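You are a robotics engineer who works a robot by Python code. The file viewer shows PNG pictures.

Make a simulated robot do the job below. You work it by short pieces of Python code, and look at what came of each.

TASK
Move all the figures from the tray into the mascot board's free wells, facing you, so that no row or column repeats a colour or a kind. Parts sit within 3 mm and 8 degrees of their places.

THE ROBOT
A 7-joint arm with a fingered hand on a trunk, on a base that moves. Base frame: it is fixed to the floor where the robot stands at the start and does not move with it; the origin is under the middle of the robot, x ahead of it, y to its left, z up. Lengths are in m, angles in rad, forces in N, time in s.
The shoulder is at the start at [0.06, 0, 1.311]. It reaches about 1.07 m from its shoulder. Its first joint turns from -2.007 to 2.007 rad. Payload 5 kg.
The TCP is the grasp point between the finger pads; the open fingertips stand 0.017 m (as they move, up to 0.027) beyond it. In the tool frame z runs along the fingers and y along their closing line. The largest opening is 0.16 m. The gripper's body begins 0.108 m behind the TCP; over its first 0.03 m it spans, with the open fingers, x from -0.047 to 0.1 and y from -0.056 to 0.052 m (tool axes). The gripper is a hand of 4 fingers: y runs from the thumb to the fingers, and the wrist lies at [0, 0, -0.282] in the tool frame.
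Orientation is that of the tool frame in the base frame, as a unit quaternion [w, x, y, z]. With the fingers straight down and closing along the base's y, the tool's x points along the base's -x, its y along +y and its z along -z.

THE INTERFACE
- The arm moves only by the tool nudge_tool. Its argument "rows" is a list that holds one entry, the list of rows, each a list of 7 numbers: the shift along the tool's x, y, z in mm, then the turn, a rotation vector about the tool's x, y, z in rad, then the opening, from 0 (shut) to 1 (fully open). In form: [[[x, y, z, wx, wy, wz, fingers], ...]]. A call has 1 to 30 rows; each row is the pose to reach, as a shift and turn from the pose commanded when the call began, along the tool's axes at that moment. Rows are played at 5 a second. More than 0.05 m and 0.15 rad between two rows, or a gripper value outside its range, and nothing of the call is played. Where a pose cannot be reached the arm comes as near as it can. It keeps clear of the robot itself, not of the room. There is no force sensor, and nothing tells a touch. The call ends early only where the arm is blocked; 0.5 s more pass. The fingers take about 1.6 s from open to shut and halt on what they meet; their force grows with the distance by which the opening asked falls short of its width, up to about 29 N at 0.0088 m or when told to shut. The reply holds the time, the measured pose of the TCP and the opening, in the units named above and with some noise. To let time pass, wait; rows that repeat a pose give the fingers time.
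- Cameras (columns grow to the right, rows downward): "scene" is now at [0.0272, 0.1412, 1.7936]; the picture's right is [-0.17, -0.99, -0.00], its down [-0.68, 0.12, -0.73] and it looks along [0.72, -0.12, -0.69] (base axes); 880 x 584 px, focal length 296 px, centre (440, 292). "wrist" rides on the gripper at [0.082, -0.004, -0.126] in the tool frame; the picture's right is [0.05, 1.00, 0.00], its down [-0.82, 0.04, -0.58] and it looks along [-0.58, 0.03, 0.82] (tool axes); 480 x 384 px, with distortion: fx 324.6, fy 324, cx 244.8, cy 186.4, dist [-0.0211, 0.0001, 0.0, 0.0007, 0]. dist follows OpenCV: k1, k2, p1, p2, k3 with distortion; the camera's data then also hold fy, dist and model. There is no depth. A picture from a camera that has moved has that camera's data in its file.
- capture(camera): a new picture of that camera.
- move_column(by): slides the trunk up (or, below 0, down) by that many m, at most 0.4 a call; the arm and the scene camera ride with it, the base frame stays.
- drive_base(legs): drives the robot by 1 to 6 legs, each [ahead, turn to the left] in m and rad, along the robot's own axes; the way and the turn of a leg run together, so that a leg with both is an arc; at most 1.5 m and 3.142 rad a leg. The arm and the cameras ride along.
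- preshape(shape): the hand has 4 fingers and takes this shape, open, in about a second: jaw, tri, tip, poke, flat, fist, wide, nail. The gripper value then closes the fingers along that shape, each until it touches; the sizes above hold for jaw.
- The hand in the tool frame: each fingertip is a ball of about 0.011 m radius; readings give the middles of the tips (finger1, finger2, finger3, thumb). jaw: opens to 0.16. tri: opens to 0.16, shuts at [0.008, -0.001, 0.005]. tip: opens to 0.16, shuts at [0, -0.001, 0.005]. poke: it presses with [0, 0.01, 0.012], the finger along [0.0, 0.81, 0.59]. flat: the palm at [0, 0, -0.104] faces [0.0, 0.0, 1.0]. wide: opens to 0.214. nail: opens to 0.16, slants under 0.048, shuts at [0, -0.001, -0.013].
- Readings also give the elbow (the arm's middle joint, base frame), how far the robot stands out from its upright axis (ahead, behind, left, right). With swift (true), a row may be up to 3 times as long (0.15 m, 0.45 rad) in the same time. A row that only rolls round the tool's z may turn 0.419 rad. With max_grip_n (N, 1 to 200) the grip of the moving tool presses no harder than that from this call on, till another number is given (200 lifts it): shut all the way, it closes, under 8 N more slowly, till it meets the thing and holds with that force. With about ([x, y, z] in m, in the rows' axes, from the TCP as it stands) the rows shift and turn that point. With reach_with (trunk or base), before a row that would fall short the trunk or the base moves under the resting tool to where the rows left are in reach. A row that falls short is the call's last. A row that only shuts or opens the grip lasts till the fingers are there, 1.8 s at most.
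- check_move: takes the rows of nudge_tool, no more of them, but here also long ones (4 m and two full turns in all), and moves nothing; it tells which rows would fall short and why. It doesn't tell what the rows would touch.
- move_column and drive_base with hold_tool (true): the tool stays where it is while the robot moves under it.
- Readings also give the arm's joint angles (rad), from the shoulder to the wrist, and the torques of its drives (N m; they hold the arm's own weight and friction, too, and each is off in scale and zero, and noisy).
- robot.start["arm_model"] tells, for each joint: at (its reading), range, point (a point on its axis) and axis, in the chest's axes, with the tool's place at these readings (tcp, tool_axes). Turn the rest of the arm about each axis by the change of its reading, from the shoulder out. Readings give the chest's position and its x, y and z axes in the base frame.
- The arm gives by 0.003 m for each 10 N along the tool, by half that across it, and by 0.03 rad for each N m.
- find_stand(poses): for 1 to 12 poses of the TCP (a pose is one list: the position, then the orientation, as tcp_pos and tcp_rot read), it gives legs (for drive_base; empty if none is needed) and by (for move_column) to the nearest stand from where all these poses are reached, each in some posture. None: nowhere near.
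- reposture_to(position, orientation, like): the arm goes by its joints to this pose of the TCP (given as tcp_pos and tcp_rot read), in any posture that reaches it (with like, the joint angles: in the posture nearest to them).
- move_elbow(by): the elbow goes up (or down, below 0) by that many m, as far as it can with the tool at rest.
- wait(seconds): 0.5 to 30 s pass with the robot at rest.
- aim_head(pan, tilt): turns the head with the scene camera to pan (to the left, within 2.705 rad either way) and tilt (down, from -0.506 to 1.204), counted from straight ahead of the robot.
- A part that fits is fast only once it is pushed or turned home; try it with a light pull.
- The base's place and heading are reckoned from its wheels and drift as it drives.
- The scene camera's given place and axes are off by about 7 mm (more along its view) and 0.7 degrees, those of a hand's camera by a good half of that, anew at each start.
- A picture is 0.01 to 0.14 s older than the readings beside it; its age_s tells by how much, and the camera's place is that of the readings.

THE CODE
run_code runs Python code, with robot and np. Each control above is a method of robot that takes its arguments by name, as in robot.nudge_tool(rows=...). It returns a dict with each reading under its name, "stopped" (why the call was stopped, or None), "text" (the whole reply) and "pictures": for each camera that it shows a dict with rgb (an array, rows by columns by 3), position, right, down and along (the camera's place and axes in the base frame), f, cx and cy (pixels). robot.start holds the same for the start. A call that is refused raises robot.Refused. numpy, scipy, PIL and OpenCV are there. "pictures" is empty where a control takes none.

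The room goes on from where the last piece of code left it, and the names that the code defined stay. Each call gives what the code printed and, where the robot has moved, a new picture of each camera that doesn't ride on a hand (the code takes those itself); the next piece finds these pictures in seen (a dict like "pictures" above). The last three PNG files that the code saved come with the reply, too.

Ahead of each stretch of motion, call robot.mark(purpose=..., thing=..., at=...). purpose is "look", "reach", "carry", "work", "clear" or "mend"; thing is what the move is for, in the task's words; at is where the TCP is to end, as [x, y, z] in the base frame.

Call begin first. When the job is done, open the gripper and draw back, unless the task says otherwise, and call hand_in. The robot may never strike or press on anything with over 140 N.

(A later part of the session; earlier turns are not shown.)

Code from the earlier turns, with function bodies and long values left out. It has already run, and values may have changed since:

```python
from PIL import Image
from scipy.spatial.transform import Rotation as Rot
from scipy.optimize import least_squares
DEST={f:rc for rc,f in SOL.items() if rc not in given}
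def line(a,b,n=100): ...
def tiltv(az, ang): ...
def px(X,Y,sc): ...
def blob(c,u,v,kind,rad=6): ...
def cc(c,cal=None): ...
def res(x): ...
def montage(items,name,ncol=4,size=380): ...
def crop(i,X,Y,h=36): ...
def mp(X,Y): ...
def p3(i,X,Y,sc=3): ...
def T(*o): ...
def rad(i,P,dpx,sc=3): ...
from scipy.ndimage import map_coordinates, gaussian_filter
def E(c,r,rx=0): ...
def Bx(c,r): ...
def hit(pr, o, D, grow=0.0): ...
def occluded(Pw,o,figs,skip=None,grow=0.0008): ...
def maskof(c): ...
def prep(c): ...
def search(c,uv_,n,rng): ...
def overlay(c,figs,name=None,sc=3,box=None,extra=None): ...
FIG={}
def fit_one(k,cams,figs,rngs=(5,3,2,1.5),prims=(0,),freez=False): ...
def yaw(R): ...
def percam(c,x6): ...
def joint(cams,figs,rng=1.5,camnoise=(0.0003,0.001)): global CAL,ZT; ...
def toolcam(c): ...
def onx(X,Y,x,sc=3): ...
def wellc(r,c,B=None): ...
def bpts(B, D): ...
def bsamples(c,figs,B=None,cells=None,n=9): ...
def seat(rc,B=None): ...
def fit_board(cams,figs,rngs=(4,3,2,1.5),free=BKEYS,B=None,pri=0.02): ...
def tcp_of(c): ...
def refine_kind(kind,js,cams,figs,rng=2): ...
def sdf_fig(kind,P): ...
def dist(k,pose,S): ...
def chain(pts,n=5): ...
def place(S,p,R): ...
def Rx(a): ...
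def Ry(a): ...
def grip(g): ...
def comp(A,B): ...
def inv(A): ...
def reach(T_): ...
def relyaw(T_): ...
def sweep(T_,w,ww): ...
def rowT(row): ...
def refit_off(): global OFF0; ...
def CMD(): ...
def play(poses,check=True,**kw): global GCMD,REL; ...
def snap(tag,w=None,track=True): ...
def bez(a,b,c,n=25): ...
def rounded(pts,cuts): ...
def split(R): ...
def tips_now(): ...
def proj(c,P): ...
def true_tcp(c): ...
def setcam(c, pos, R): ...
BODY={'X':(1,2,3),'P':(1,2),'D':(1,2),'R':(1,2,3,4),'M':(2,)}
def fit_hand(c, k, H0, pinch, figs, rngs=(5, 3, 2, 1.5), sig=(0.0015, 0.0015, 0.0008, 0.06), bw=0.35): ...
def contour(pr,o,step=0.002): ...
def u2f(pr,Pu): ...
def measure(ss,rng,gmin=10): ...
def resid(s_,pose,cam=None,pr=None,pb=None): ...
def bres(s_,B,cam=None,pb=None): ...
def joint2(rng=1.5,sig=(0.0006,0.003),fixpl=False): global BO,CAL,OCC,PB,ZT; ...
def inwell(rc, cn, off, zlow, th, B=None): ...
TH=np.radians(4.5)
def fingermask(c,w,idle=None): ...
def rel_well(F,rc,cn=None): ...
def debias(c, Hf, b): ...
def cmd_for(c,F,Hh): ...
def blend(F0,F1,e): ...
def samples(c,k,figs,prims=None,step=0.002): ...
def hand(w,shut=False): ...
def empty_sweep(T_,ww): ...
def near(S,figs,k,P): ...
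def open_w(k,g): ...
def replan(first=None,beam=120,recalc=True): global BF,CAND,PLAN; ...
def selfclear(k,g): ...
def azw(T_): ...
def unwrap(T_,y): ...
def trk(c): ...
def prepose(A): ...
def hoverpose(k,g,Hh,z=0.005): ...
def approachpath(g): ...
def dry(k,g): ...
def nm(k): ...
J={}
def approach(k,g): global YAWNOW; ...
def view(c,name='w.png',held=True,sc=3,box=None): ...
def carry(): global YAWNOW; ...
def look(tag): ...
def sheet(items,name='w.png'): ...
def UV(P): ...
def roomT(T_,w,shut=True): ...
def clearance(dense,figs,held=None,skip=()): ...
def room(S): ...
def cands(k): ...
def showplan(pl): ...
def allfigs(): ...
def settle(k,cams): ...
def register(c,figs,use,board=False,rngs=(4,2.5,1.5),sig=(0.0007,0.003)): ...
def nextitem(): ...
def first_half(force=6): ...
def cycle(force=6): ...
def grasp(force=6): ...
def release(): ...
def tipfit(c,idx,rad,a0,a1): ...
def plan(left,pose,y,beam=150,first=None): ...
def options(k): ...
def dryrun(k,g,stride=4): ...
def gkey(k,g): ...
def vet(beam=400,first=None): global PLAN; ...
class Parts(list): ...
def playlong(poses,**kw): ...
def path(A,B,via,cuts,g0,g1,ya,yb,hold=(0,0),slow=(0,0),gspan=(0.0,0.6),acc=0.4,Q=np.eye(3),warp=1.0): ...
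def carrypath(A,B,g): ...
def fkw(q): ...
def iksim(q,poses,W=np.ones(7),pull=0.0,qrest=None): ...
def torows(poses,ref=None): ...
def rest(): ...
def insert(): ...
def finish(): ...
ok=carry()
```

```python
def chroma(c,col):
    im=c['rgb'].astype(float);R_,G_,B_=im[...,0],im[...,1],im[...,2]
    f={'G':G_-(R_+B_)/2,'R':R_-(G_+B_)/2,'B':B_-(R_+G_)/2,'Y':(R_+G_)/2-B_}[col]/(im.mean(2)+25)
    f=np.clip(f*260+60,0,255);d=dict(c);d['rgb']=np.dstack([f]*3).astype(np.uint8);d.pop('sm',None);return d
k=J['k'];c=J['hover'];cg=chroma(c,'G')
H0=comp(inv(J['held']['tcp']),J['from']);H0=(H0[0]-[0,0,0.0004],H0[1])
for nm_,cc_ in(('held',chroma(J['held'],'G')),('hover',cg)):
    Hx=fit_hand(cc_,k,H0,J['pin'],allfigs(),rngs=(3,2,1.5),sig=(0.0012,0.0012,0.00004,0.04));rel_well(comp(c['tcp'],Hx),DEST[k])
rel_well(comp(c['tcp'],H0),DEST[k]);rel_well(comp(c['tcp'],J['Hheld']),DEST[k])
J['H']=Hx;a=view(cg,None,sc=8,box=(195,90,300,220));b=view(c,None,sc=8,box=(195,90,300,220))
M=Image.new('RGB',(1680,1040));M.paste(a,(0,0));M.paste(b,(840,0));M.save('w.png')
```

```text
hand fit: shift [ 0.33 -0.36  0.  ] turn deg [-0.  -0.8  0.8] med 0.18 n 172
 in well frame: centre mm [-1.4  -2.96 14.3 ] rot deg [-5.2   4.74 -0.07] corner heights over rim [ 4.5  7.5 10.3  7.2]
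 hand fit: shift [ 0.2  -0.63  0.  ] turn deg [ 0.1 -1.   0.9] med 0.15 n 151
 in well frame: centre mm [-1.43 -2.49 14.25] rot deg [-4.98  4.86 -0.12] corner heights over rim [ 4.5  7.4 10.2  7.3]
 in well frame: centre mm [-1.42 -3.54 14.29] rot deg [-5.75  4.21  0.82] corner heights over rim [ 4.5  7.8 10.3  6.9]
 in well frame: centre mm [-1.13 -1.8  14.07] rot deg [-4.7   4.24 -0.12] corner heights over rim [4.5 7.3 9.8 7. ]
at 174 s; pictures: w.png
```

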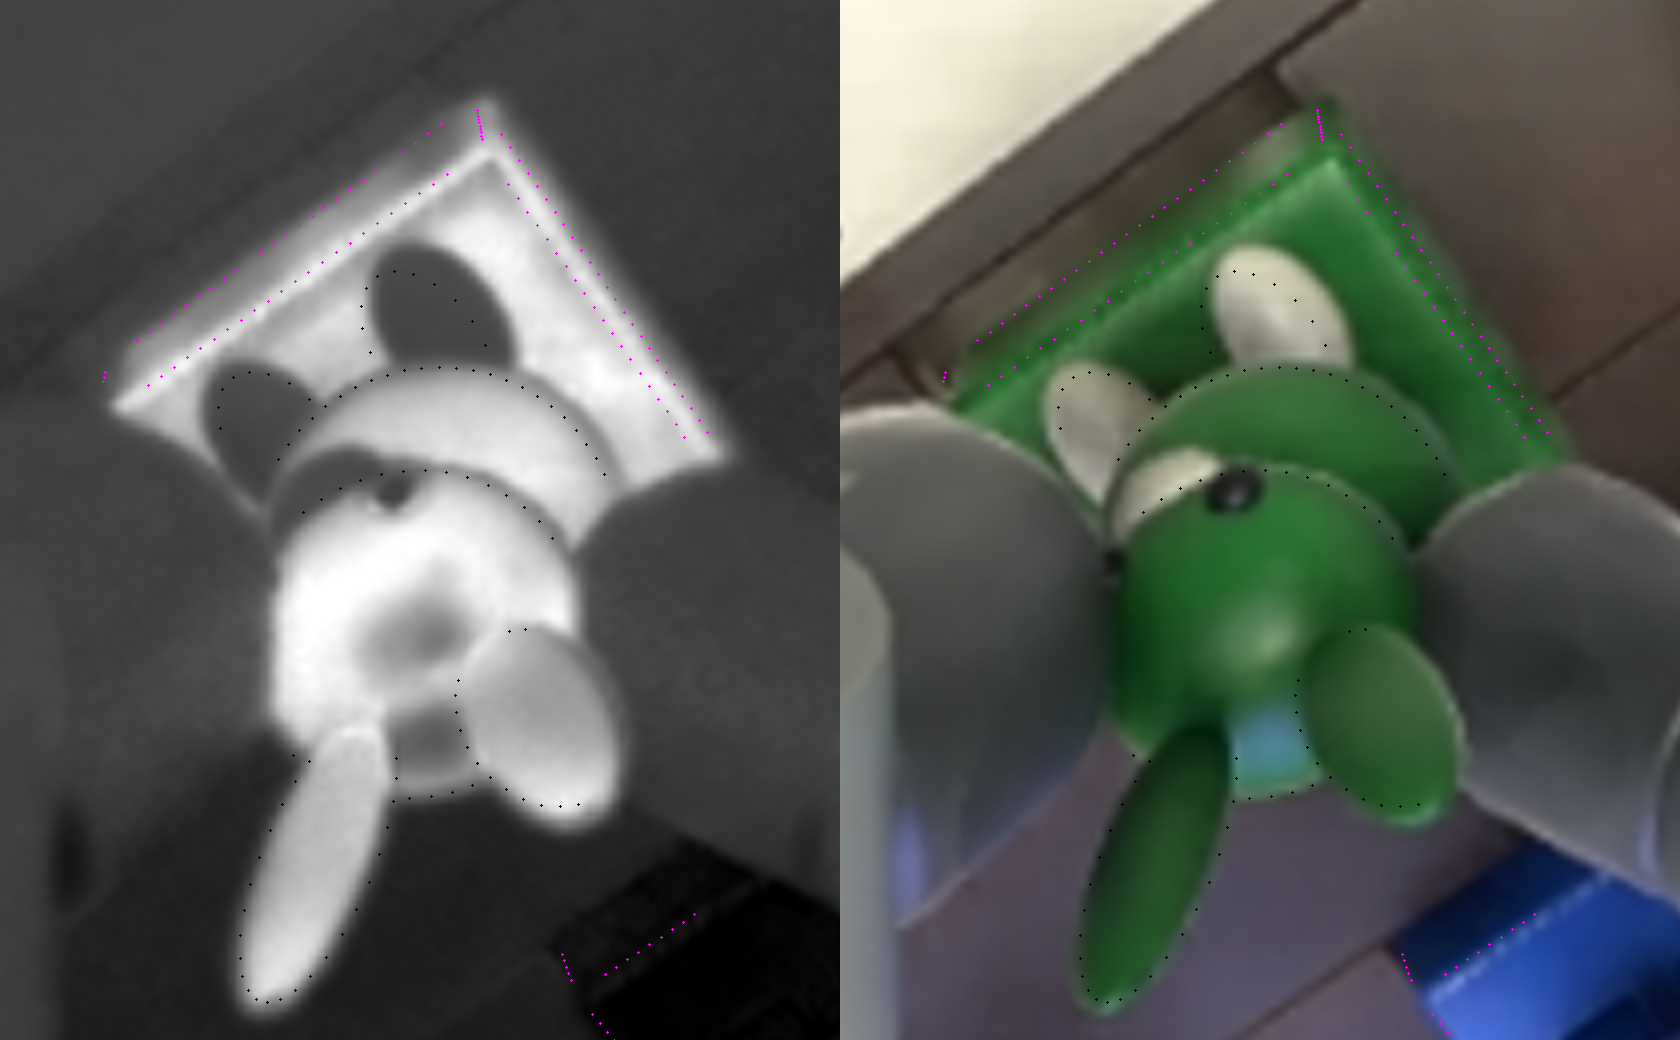

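```python
def ridgefit(cg,k,H0,pin):
    # bright lines of the colour image lie on the plinth's upper bevels
    x=np.zeros(6);pc=H0[0]+H0[1]@pin;figs=allfigs();c2=cc(cg);L=prep(cg)[...,0]
    def mk(x):
        R=Rot.from_rotvec(x[3:]*0.02).as_matrix()@H0[1];return pc+x[:3]*0.001-R@pin,R
    for rng in(2.5,1.5):
        figs[k]=comp(cg['tcp'],mk(x));s0=samples(cg,k,figs,(0,),0.0012)[0];ok=(s0['F']==0)&(s0['Pu'][:,2]>0.99)
        s0={a:(b[ok] if a in('Pu','a','n','F') else b) for a,b in s0.items()};ts=np.arange(-rng,rng+.01,0.1)
        pr=map_coordinates(L,[s0['a'][:,1,None]+ts*s0['n'][:,1,None],s0['a'][:,0,None]+ts*s0['n'][:,0,None]],order=3);i=pr.argmax(1)
        s0['m']=s0['a']+ts[i][:,None]*s0['n'];s0['w']=((i>0)&(i<len(ts)-1))*1.0;s0['sg']=0*s0['w']
        sb=measure(samples(cg,k,figs,BODY[k[1]],0.0012),2)
        x=least_squares(lambda x:np.concatenate([resid(s0,comp(cg['tcp'],mk(x)),c2)]+[0.35*resid(s_,comp(cg['tcp'],mk(x)),c2) for s_ in sb]+[x/np.array([1,1,0.04,1.5,1.5,1.5])*0.6]),x,loss='soft_l1',f_scale=0.4).x
    print(x,int(s0['w'].sum()));return mk(x)
Hr=ridgefit(cg,k,H0,J['pin']);rel_well(comp(c['tcp'],Hr),DEST[k])
J['H']=H0;a=view(cg,None,sc=8,box=(195,90,300,220));J['H']=Hr;b=view(cg,None,sc=8,box=(195,90,300,220))
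M=Image.new('RGB',(1680,1040));M.paste(a,(0,0));M.paste(b,(840,0));M.save('w.png')
```

```text
[ 0.2726 -0.3335  0.0004 -0.369  -0.7322  0.7126] 42
 in well frame: centre mm [-1.68 -3.18 14.35] rot deg [-5.49  5.01 -0.09] corner heights over rim [ 4.4  7.6 10.5  7.3]
at 174 s; pictures: w.png
```

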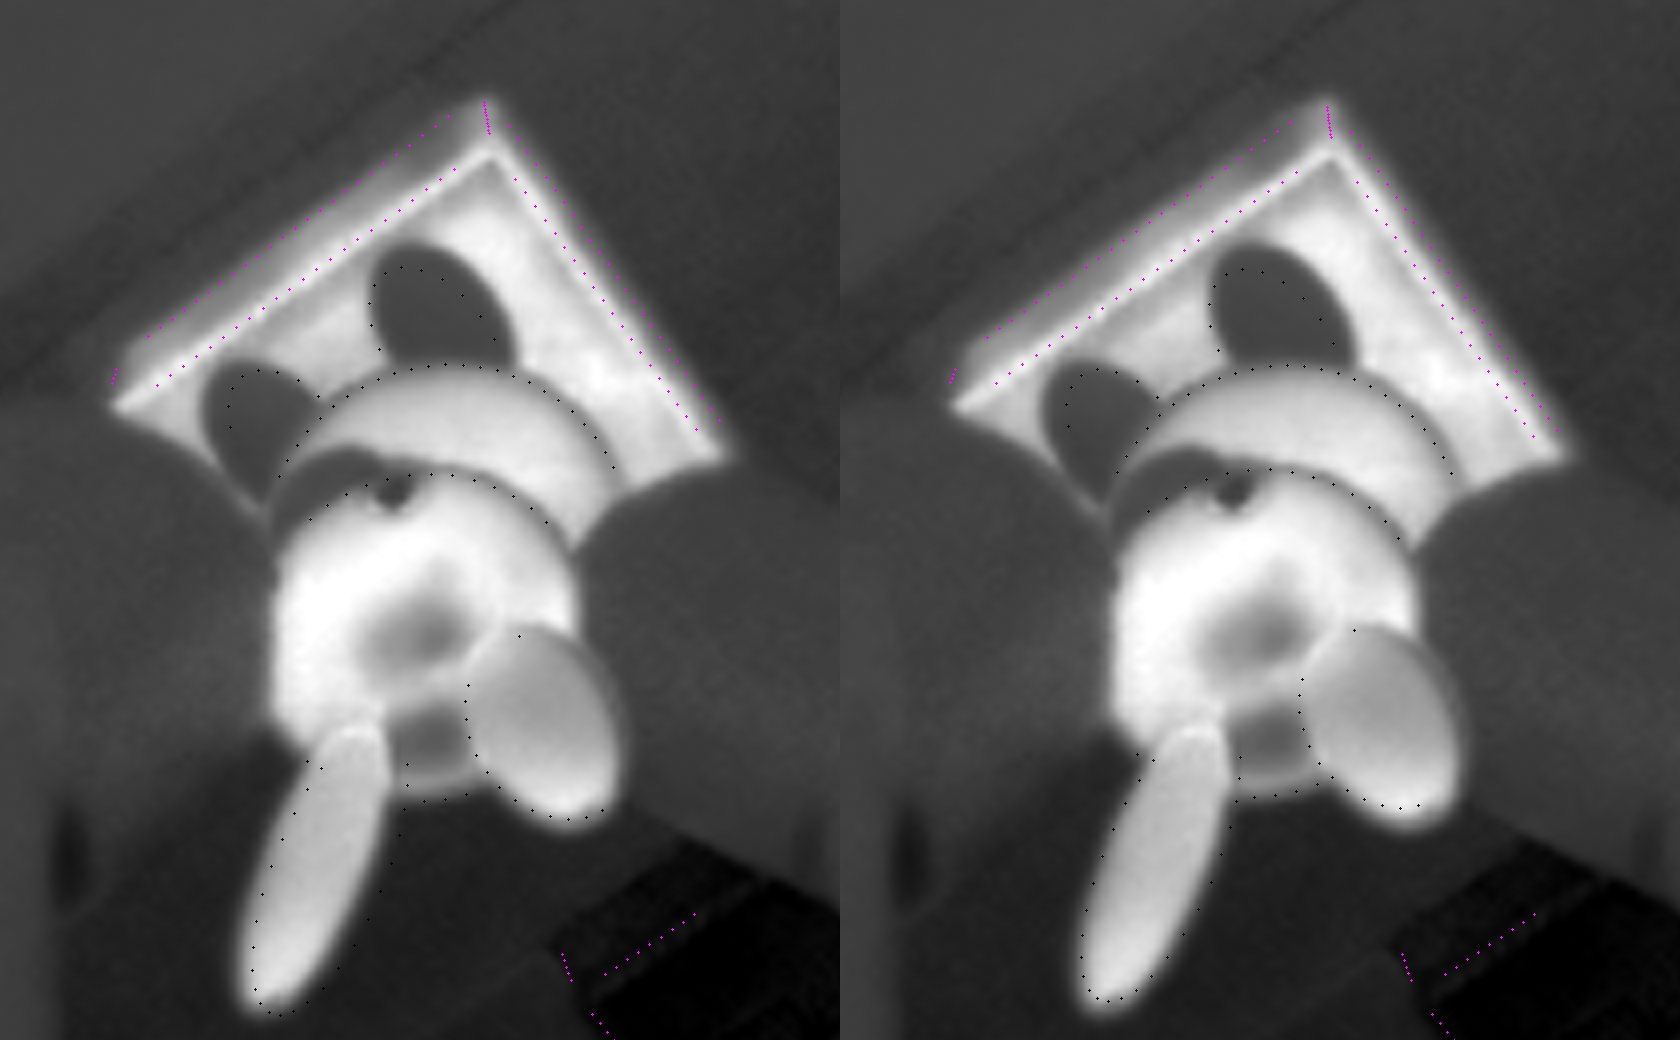

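```python
J['H']=Hr
ok=insert();print('insert',ok);rel_well(comp(J['down']['tcp'],J['H']),DEST[k])
cg=chroma(J['down'],'G');Hd=ridgefit(cg,k,Hr,J['pin']);T_=rel_well(comp(cg['tcp'],Hd),DEST[k])
if abs(T_[0][2])<0.002 and np.abs(T_[0][:2]).max()<0.0015 and T_[1][2,2]>np.cos(np.radians(3.5)): print('seated',release())
sheet(['down','left'])
```

```text
clear (0.0089, 'WM', 5)
t 176.0 rows 9 width 0.0158 q [-0.105, 1.009, 0.915, 1.81, -1.122, 0.986, 0.077] []
 pic 60 err mm [0.1 1.9 0.8] mrad [-3.5 -1.8 -2.4]
 reg ([-0.5, -1.5, -0.2, -1.2, 2.3, -0.8], 0.05, 269)
 hand fit: shift [0.07 0.02 0.  ] turn deg [-1.4 -0.4 -0.3] med 0.05 n 117
 in well frame: centre mm [0.09 0.54 0.69] rot deg [-0.38  1.52  0.01] corner heights over rim [-6.8 -6.6 -5.7 -5.9]
insert True
 in well frame: centre mm [1.05 1.28 0.62] rot deg [ 0.46  0.29 -0.04] corner heights over rim [-6.2 -6.5 -6.3 -6.1]
[-0.0754 -0.0647 -0.0001 -0.4937 -0.4728 -0.2808] 42
 in well frame: centre mm [0.38 1.25 0.65] rot deg [0.33 1.09 0.2 ] corner heights over rim [-6.5 -6.7 -6.  -5.9]
t 178.5 rows 6 width 0.0283 q [-0.035, 0.92, 1.011, 1.806, -1.073, 1.11, -0.017] []
 pic 61 err mm [-0.3 -0.1  0.6] mrad [-2.7 -1.5 -3. ]
 reg ([-0.1, -0.3, 0.5, -0.8, -1.2, -0.3], 0.04, 634)
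 hand fit: shift [-0.11 -0.65  0.  ] turn deg [-0.3 -0.1  0.3] med 0.17 n 204
 in well frame: centre mm [ 0.26  0.53 -0.01] rot deg [-0.18  0.23 -0.29] corner heights over rim [-7.  -6.9 -6.8 -6.9]
 posed [0.47 0.66] -1.0 residual px: median 0.26, 90% 0.77
seated True
at 179 s; pictures: scene, w.png
```

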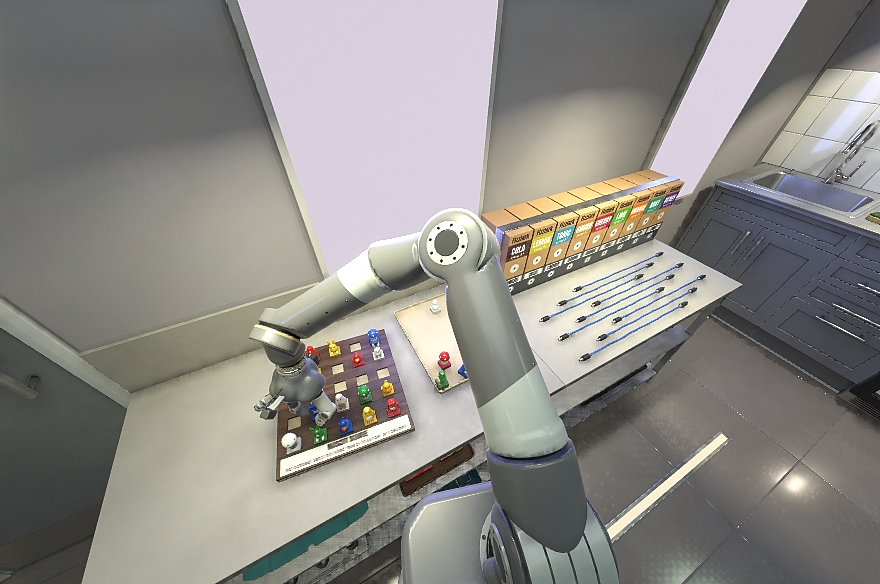

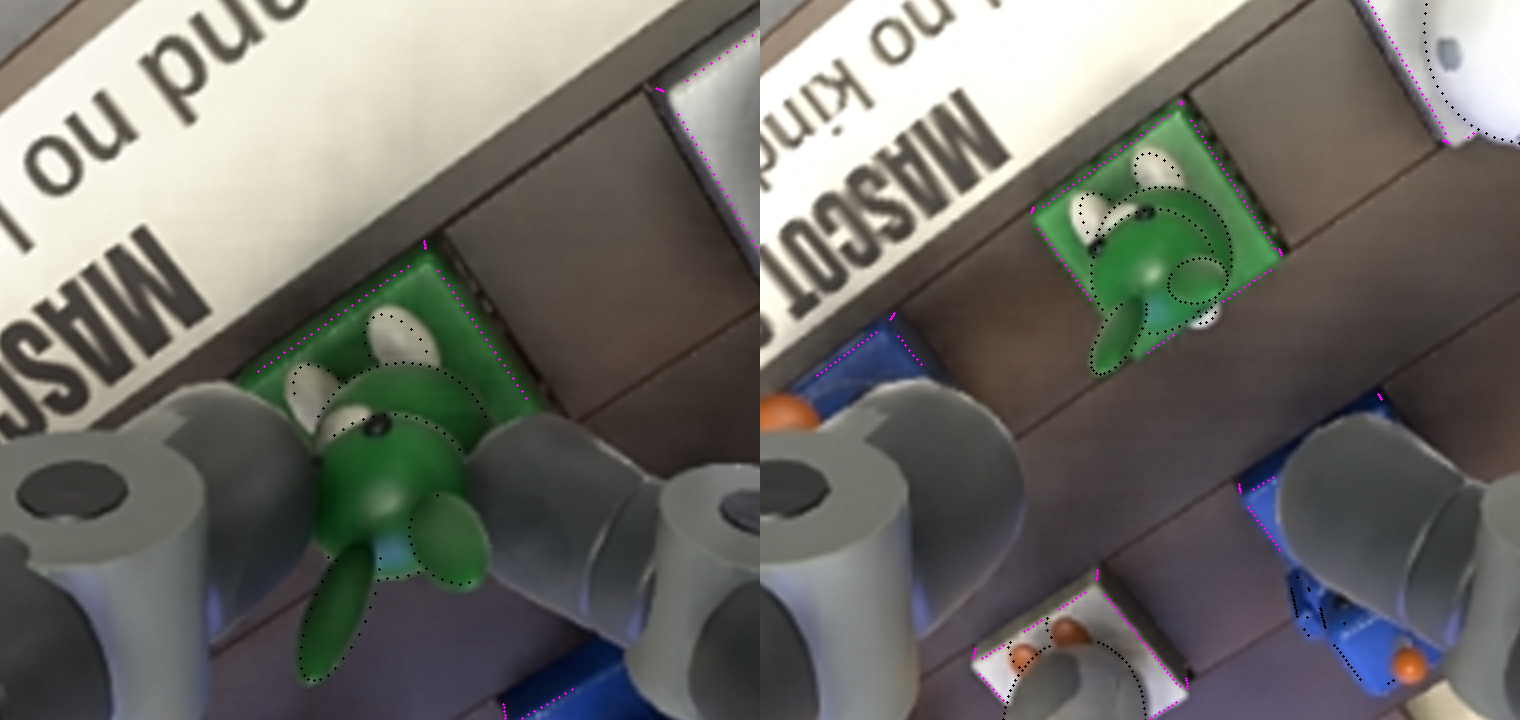

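```python
def rest():
    k=J['k'];J['Hheld']=J['H'];H0=comp(inv(J['held']['tcp']),FIG[k]);J['H0']=(H0[0]-[0,0,0.0004],H0[1])
    ok=carry();d0=np.linalg.norm((J['H'][0]-J['H0'][0])[:2])*1000;d1=np.linalg.norm((J['H'][0]-J['Hheld'][0])[:2])*1000
    print('carry',ok,'turn %.1f, plinth from tray pose %.2f mm, from grasp fit %.2f mm'%(J['dH'],d0,d1));ok=ok and J['dH']<2.5 and d0<1.6 and d1<0.9
    if ok:
        ok=insert();print('insert',ok)
        if ok: ok=release();print('seated',ok)
        sheet(['held','hover','down','left'])
    else:
        a=view(J['held'],None,sc=7,box=(190,80,305,220));b=view(J['hover'],None,sc=7,box=(190,80,305,220));M=Image.new('RGB',(1610,980));M.paste(a,(0,0));M.paste(b,(805,0));M.save('w.png')
    return ok
cycle()
```

```text
WD dry: every row is in reach | rows 19 26 | clear (0.0264, 'room', -1) (0.0181, 'room', -1)
t 182.8 rows 19 width 0.0292 q [0.229, 1.152, 0.506, 0.939, -0.813, 1.197, 1.096] []
 pic 62 err mm [-0.8 -0.7 -0. ] mrad [-0.8  4.6  0.3]
 reg ([-0.5, 0.8, 0.1, 0.4, -1.2, -0.9], 0.09, 583)
 seen {'WD': (2.6, 0.3, 0.15, 69), 'RR': (0.1, 0.1, 0.11, 96), 'WX': (0.1, -0.2, 0.07, 90), 'GD': (0.2, 0.4, 0.15, 86), 'YX': (0.2, 0.2, 0.12, 55), 'RM': (0.1, -0.5, 0.09, 66), 'BR': (0.1, -0.2, 0.07, 93), 'GX': (0.0, 0.4, 0.06, 51)}
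approach False
at 183 s; pictures: scene, w0.png, w.png
```

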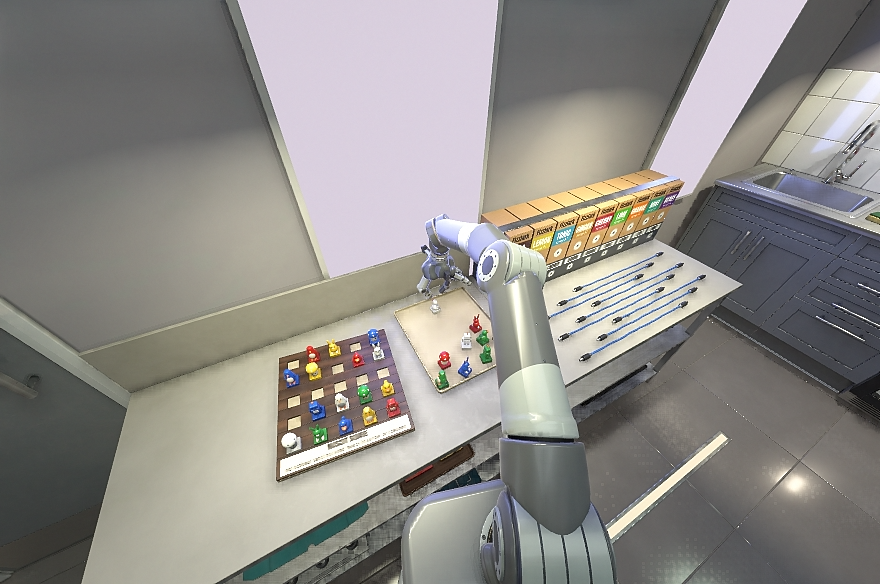

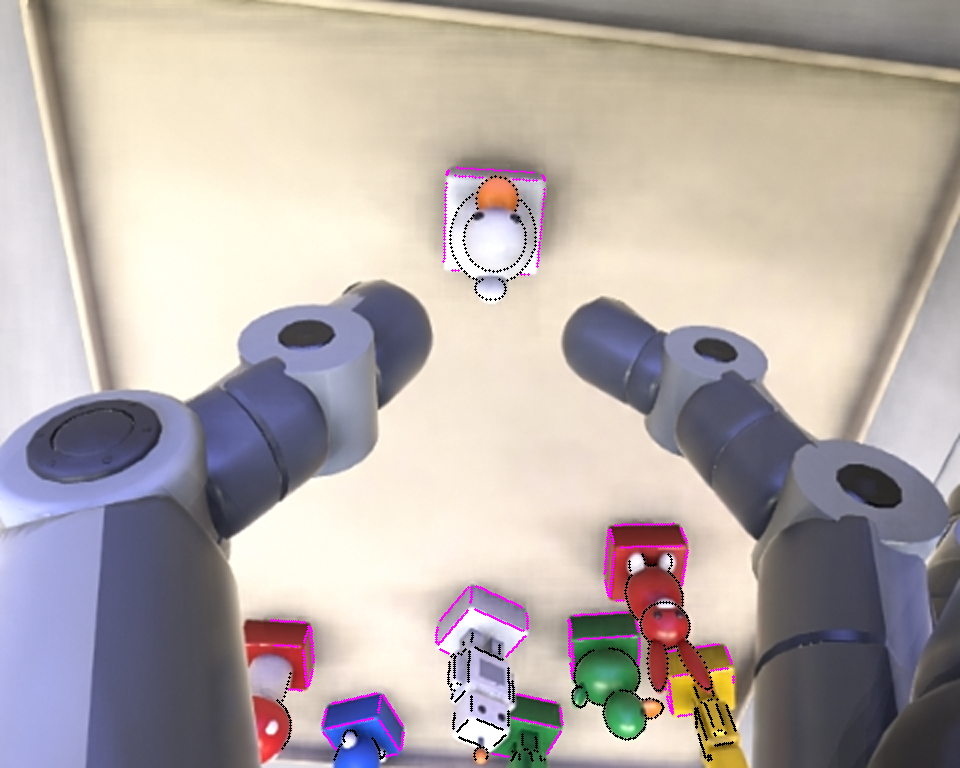

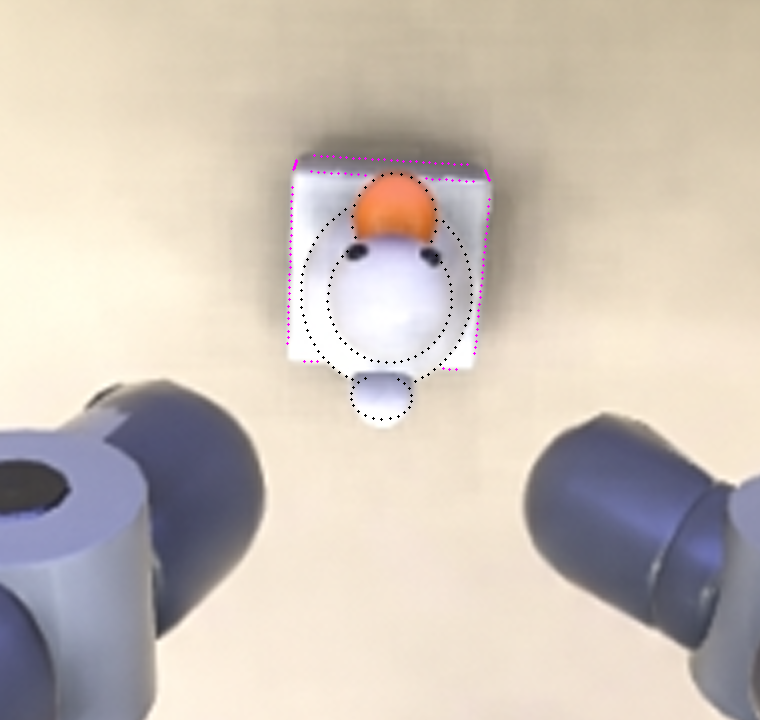

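```python
def search(c,uv_,n,rng,lo=None,hi=None):
    sm=prep(c);ts=np.arange(-rng-0.5,rng+0.51,0.25);tg=np.c_[-n[:,1],n[:,0]];prof=0
    for off in(-1,0,1):
        X=uv_[:,None,0]+ts*n[:,None,0]+off*tg[:,None,0];Y=uv_[:,None,1]+ts*n[:,None,1]+off*tg[:,None,1]
        prof=prof+np.stack([map_coordinates(sm[...,k],[Y,X],order=1,mode='nearest') for k in range(3)],-1)/3
    g=np.linalg.norm(prof[:,4:]-prof[:,:-4],axis=2);tc=ts[2:-2]
    pk=np.zeros(g.shape,bool);pk[:,1:-1]=(g[:,1:-1]>=g[:,2:])&(g[:,1:-1]>=g[:,:-2])
    if lo is not None: pk&=(tc[None]>lo[:,None])&(tc[None]<hi[:,None])
    g2=g*np.exp(-0.5*(tc/rng)**2)*pk;i=g2.argmax(1);ar=np.arange(len(i))
    w=np.exp(-0.5*((tc[None]-tc[i][:,None])/0.8)**2)*np.maximum(g-0.5*g[ar,i][:,None],0)
    d=(w*tc).sum(1)/np.maximum(w.sum(1),1e-6)
    return d,g[ar,i]*((i>1)&(i<len(tc)-2)&(g2[ar,i]>0))
def measure(ss,rng,gmin=10):
    for s_ in ss:
        lo=hi=None
        if s_.get('j')==0:
            D=s_['a'][None]-s_['a'][:,None];dn=(D*s_['n'][:,None]).sum(2);dt=np.abs(D[...,0]*s_['n'][:,None,1]-D[...,1]*s_['n'][:,None,0])
            m=(dt<2.5)&(np.abs(s_['n']@s_['n'].T)>0.9)&(np.abs(dn)>1.2)
            hi=np.where(m&(dn>0),dn,99).min(1)*0.55;lo=np.where(m&(dn<0),dn,-99).max(1)*0.55
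        d,g=search(s_['c'],s_['a'],s_['n'],rng,lo,hi);m=s_['a']+d[:,None]*s_['n'];s_['m']=m
        L=prep(s_['c']);f=lambda q:sum(map_coordinates(L[...,k],[q[:,1],q[:,0]],order=1,mode='nearest') for k in range(3))/3
        a,b=f(m+1.7*s_['n']),f(m-1.7*s_['n']);s_['sg']=(a-b)/(a+b+1e-6)*2
        s_['w']=np.clip((g-gmin)/25,0,1)*np.where(s_['F']>0,1,0.4)
    return ss
f2=allfigs();print(fit_one('WD',[J['pre']],f2,(4,2.5,1.5)),(f2['WD'][0]-FIG['WD'][0])*1000)
assert np.linalg.norm(f2['WD'][0]-FIG['WD'][0])<0.0012
ok=grasp();print(ok)
if ok: rest()
else: sheet(['pre','held'])
```

```text
(np.float64(0.12841898317368192), 59) [ 0.0954 -0.017   0.    ]
 descent clear (0.0054, 'WD', 99)
t 185.7 rows 8 width 0.0154 q [0.201, 1.258, 0.483, 0.866, -0.805, 1.147, 1.101] []
 tips [[0.0307, 0.1133, -0.0055], [-0.0002, 0.018, 0.0063], [-0.03, 0.1136, -0.0062], [-0.0002, -0.0211, 0.004]]
 pic 63 err mm [ 0.3 -1.8 -0. ] mrad [0.1 3.1 1.7]
 reg ([-1.2, 0.7, 0.2, 2.5, 0.1, -3.4], 0.12, 195)
 pinch point in tool [ 0.2 -1.6  5.2]
 hand fit: shift [ 0.91  0.9  -0.  ] turn deg [-0.7 -0.   0.8] med 0.07 n 141
True
 clear (0.0175, 'room', -1)
t 191.3 rows 26 width 0.0148 q [-0.131, 1.15, 0.934, 1.419, -1.234, 1.234, -0.89] []
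 tips [[0.03, 0.0946, 0.0042], [-0.0002, 0.018, 0.0063], [-0.0301, 0.0956, 0.005], [-0.0002, -0.02, 0.0041]]
 pic 64 err mm [-0.4 -1.2  0.9] mrad [-0.9  0.2 -4.1]
 reg ([-0.1, 0.7, -0.3, -0.5, 1.3, -1.4], 0.06, 359)
 hand fit: shift [ 0.2   0.24 -0.  ] turn deg [0.5 0.2 0.6] med 0.08 n 126
 in well frame: centre mm [-0.44 -0.13 15.05] rot deg [-3.83  4.2  -0.88] corner heights over rim [ 5.8  8.  10.5  8.2]
carry True turn 0.8, plinth from tray pose 1.64 mm, from grasp fit 0.46 mm
at 191 s; pictures: scene, w.png
```

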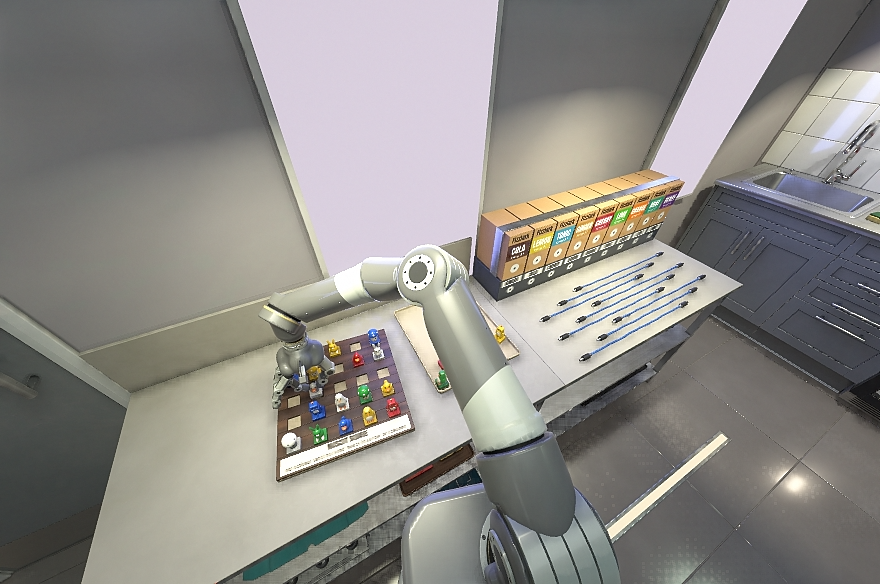

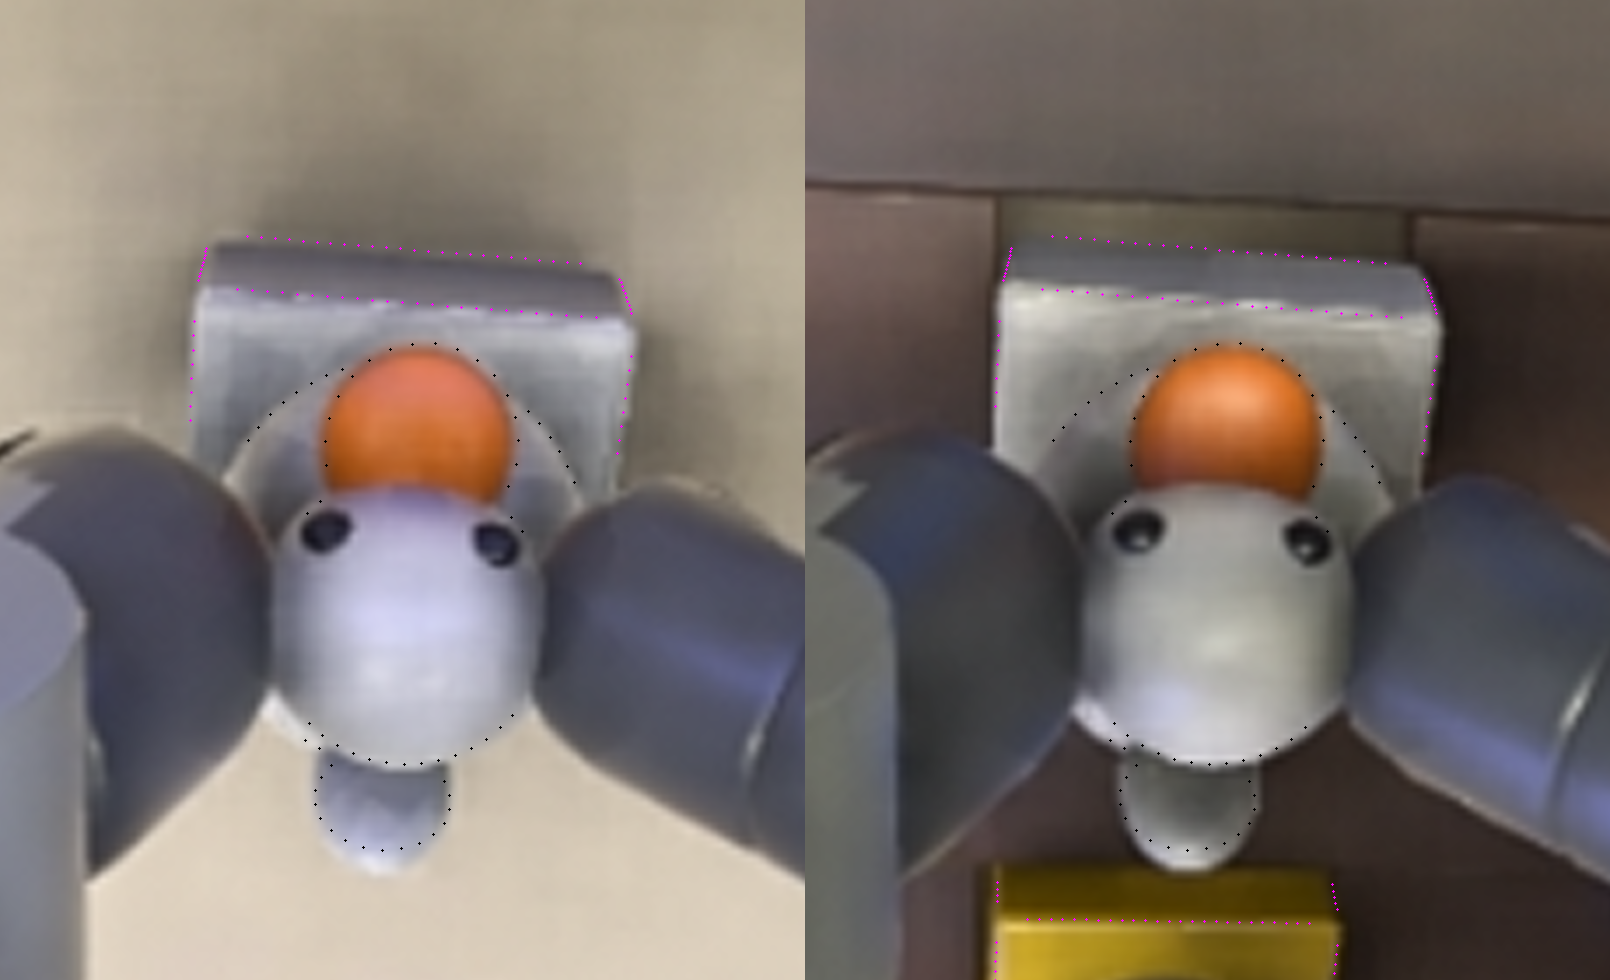

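```python
finish()
```

```text
clear (0.017, 'BP', 8)
t 193.4 rows 9 width 0.0148 q [-0.22, 1.211, 0.883, 1.262, -1.22, 1.381, -1.028] []
 pic 65 err mm [ 1.2 -0.2  0.9] mrad [ 4.3  0.5 -1.3]
 reg ([-0.9, 0.2, 0.6, -1.6, -1.4, 1.1], 0.07, 328)
 hand fit: shift [-0.    0.04 -0.  ] turn deg [0.3 0.3 0. ] med 0.08 n 97
 in well frame: centre mm [ 0.05 -0.32  0.41] rot deg [ 0.04 -0.26  0.34] corner heights over rim [-6.4 -6.4 -6.6 -6.6]
insert True
t 195.8 rows 6 width 0.0268 q [-0.216, 1.112, 0.897, 1.243, -1.178, 1.485, -1.103] []
 pic 66 err mm [-1.9  1.2 -0. ] mrad [4.8 0.8 1.6]
 reg ([-0.6, -0.8, 0.1, -0.5, -1.7, -1.3], 0.07, 424)
 hand fit: shift [-0.35  0.47 -0.  ] turn deg [ 0.3 -0.6 -0.1] med 0.14 n 194
 in well frame: centre mm [-0.48 -0.41 -0.04] rot deg [0.23 0.57 0.12] corner heights over rim [-7.1 -7.2 -6.9 -6.7]
 posed [-0.35 -0.45] 0.2 residual px: median 0.23, 90% 1.13
seated True
at 196 s; pictures: scene, w.png
```

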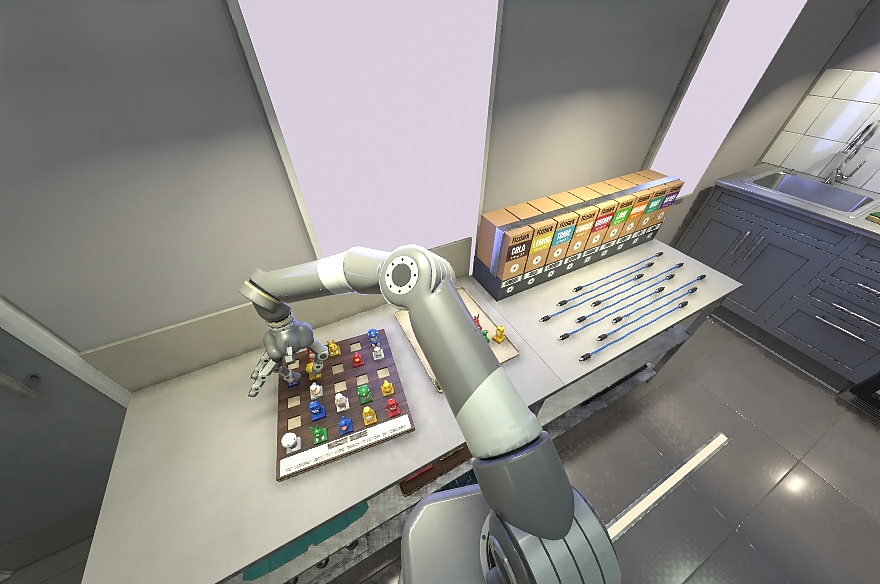

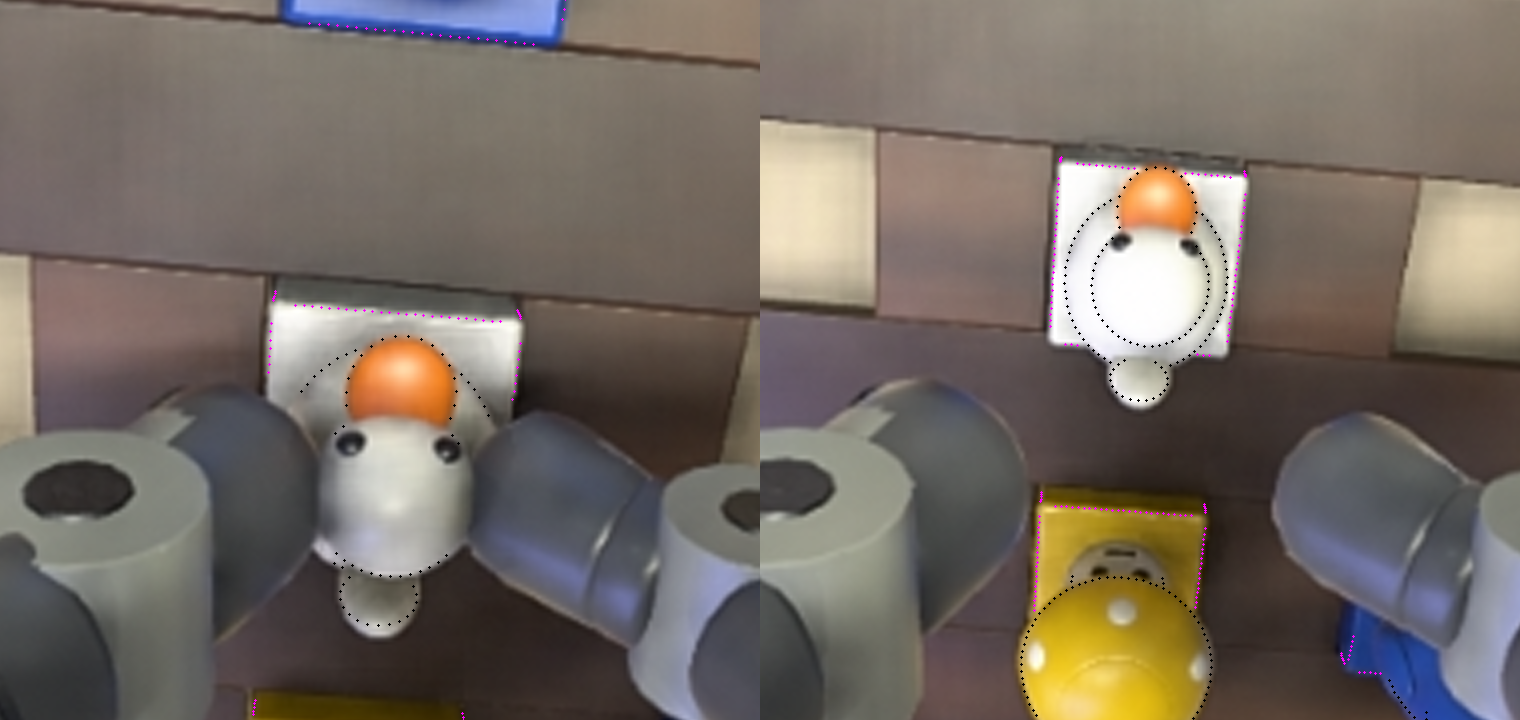

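```python
cycle()
```

```text
RM dry: every row is in reach | rows 13 16 | clear (0.03, None, None) (0.0183, 'GP', 0)
t 198.9 rows 13 width 0.0454 q [0.632, 0.721, 0.796, 2.018, -1.025, 0.724, 0.176] []
 pic 67 err mm [-0.1  0.1  1.1] mrad [ 2.8  1.8 -0.6]
 reg ([0.4, -0.3, -0.1, 1.7, -0.0, 0.5], 0.13, 483)
 seen {'RR': (0.1, 0.2, 0.1, 77), 'WX': (0.2, -0.2, 0.11, 83), 'GD': (0.1, 0.1, 0.08, 49), 'YX': (0.1, -0.6, 0.12, 85), 'RM': (0.0, -0.6, 0.13, 72), 'GP': (0.3, -1.5, 0.15, 48), 'BR': (0.1, 0.0, 0.04, 26), 'GX': (0.0, -0.2, 0.1, 67)}
approach True
 descent clear (0.0053, 'RM', 93)
t 202.0 rows 8 width 0.0325 q [0.545, 0.827, 0.689, 1.984, -1.124, 0.635, 0.297] []
 tips [[0.0302, 0.1104, -0.0029], [-0.0004, 0.0269, 0.0056], [-0.0296, 0.1139, -0.0065], [0.0001, -0.0282, 0.0043]]
 pic 68 err mm [-0.2 -1.   0.4] mrad [1.8 3.3 1. ]
 reg ([0.6, 0.6, 0.1, 1.9, -1.8, 0.9], 0.12, 392)
 pinch point in tool [ 0.2 -1.   5. ]
 hand fit: shift [-0.01 -0.06 -0.  ] turn deg [ 0.2  0.1 -0.1] med 0.11 n 166
grasp True
 clear (0.0184, 'GP', 0)
t 205.7 rows 16 width 0.0322 q [0.127, 1.058, 0.963, 1.731, -1.246, 0.874, -0.733] []
 tips [[0.0295, 0.0946, 0.0048], [-0.0004, 0.0269, 0.0056], [-0.0302, 0.095, 0.0053], [0.0001, -0.0282, 0.0043]]
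 pic 69 err mm [-0.2  2.3  0.5] mrad [ 1.6 -0.6 -2.6]
 reg ([-0.2, -0.7, -0.2, 0.2, 0.9, -0.5], 0.07, 356)
 hand fit: shift [-0.05  0.14 -0.  ] turn deg [ 0.9 -0.1  0.5] med 0.13 n 162
 in well frame: centre mm [-0.38 -2.12 14.77] rot deg [-3.71  4.44 -0.76] corner heights over rim [ 5.5  7.7 10.2  8.1]
carry True turn 1.1, plinth from tray pose 0.78 mm, from grasp fit 0.58 mm
 clear (0.0134, 'WD', 8)
t 207.7 rows 9 width 0.0319 q [0.054, 1.107, 0.93, 1.611, -1.213, 1.018, -0.859] []
 pic 70 err mm [-0.8  2.6  1.6] mrad [-1.  -0.5  4.8]
 reg ([0.4, -0.7, -1.0, -0.1, 0.7, -2.0], 0.06, 298)
 hand fit: shift [-0.09 -0.08 -0.01] turn deg [-0.7  0.1 -1.5] med 0.06 n 96
 in well frame: centre mm [ 0.44 -0.12 -0.12] rot deg [-0.56  0.13  1.82] corner heights over rim [-7.2 -6.9 -6.8 -7.2]
insert True
t 210.2 rows 6 width 0.0433 q [0.113, 1.004, 1.009, 1.632, -1.164, 1.119, -0.932] []
 pic 71 err mm [-0.3  3.   0.3] mrad [-0.5 -2.8  3.4]
 reg ([-0.4, -0.7, 0.2, -1.0, -0.1, -1.2], 0.07, 467)
 hand fit: shift [ 0.38 -0.33 -0.  ] turn deg [-0.1  0.5 -1.3] med 0.14 n 128
 in well frame: centre mm [ 0.45  0.31 -0.04] rot deg [-0.1  -0.3   1.32] corner heights over rim [-6.9 -6.8 -7.  -7.1]
 posed [0.14 0.35] 1.3 residual px: median 0.27, 90% 1.00
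seated True
at 210 s; pictures: scene, w0.png, w.png
```

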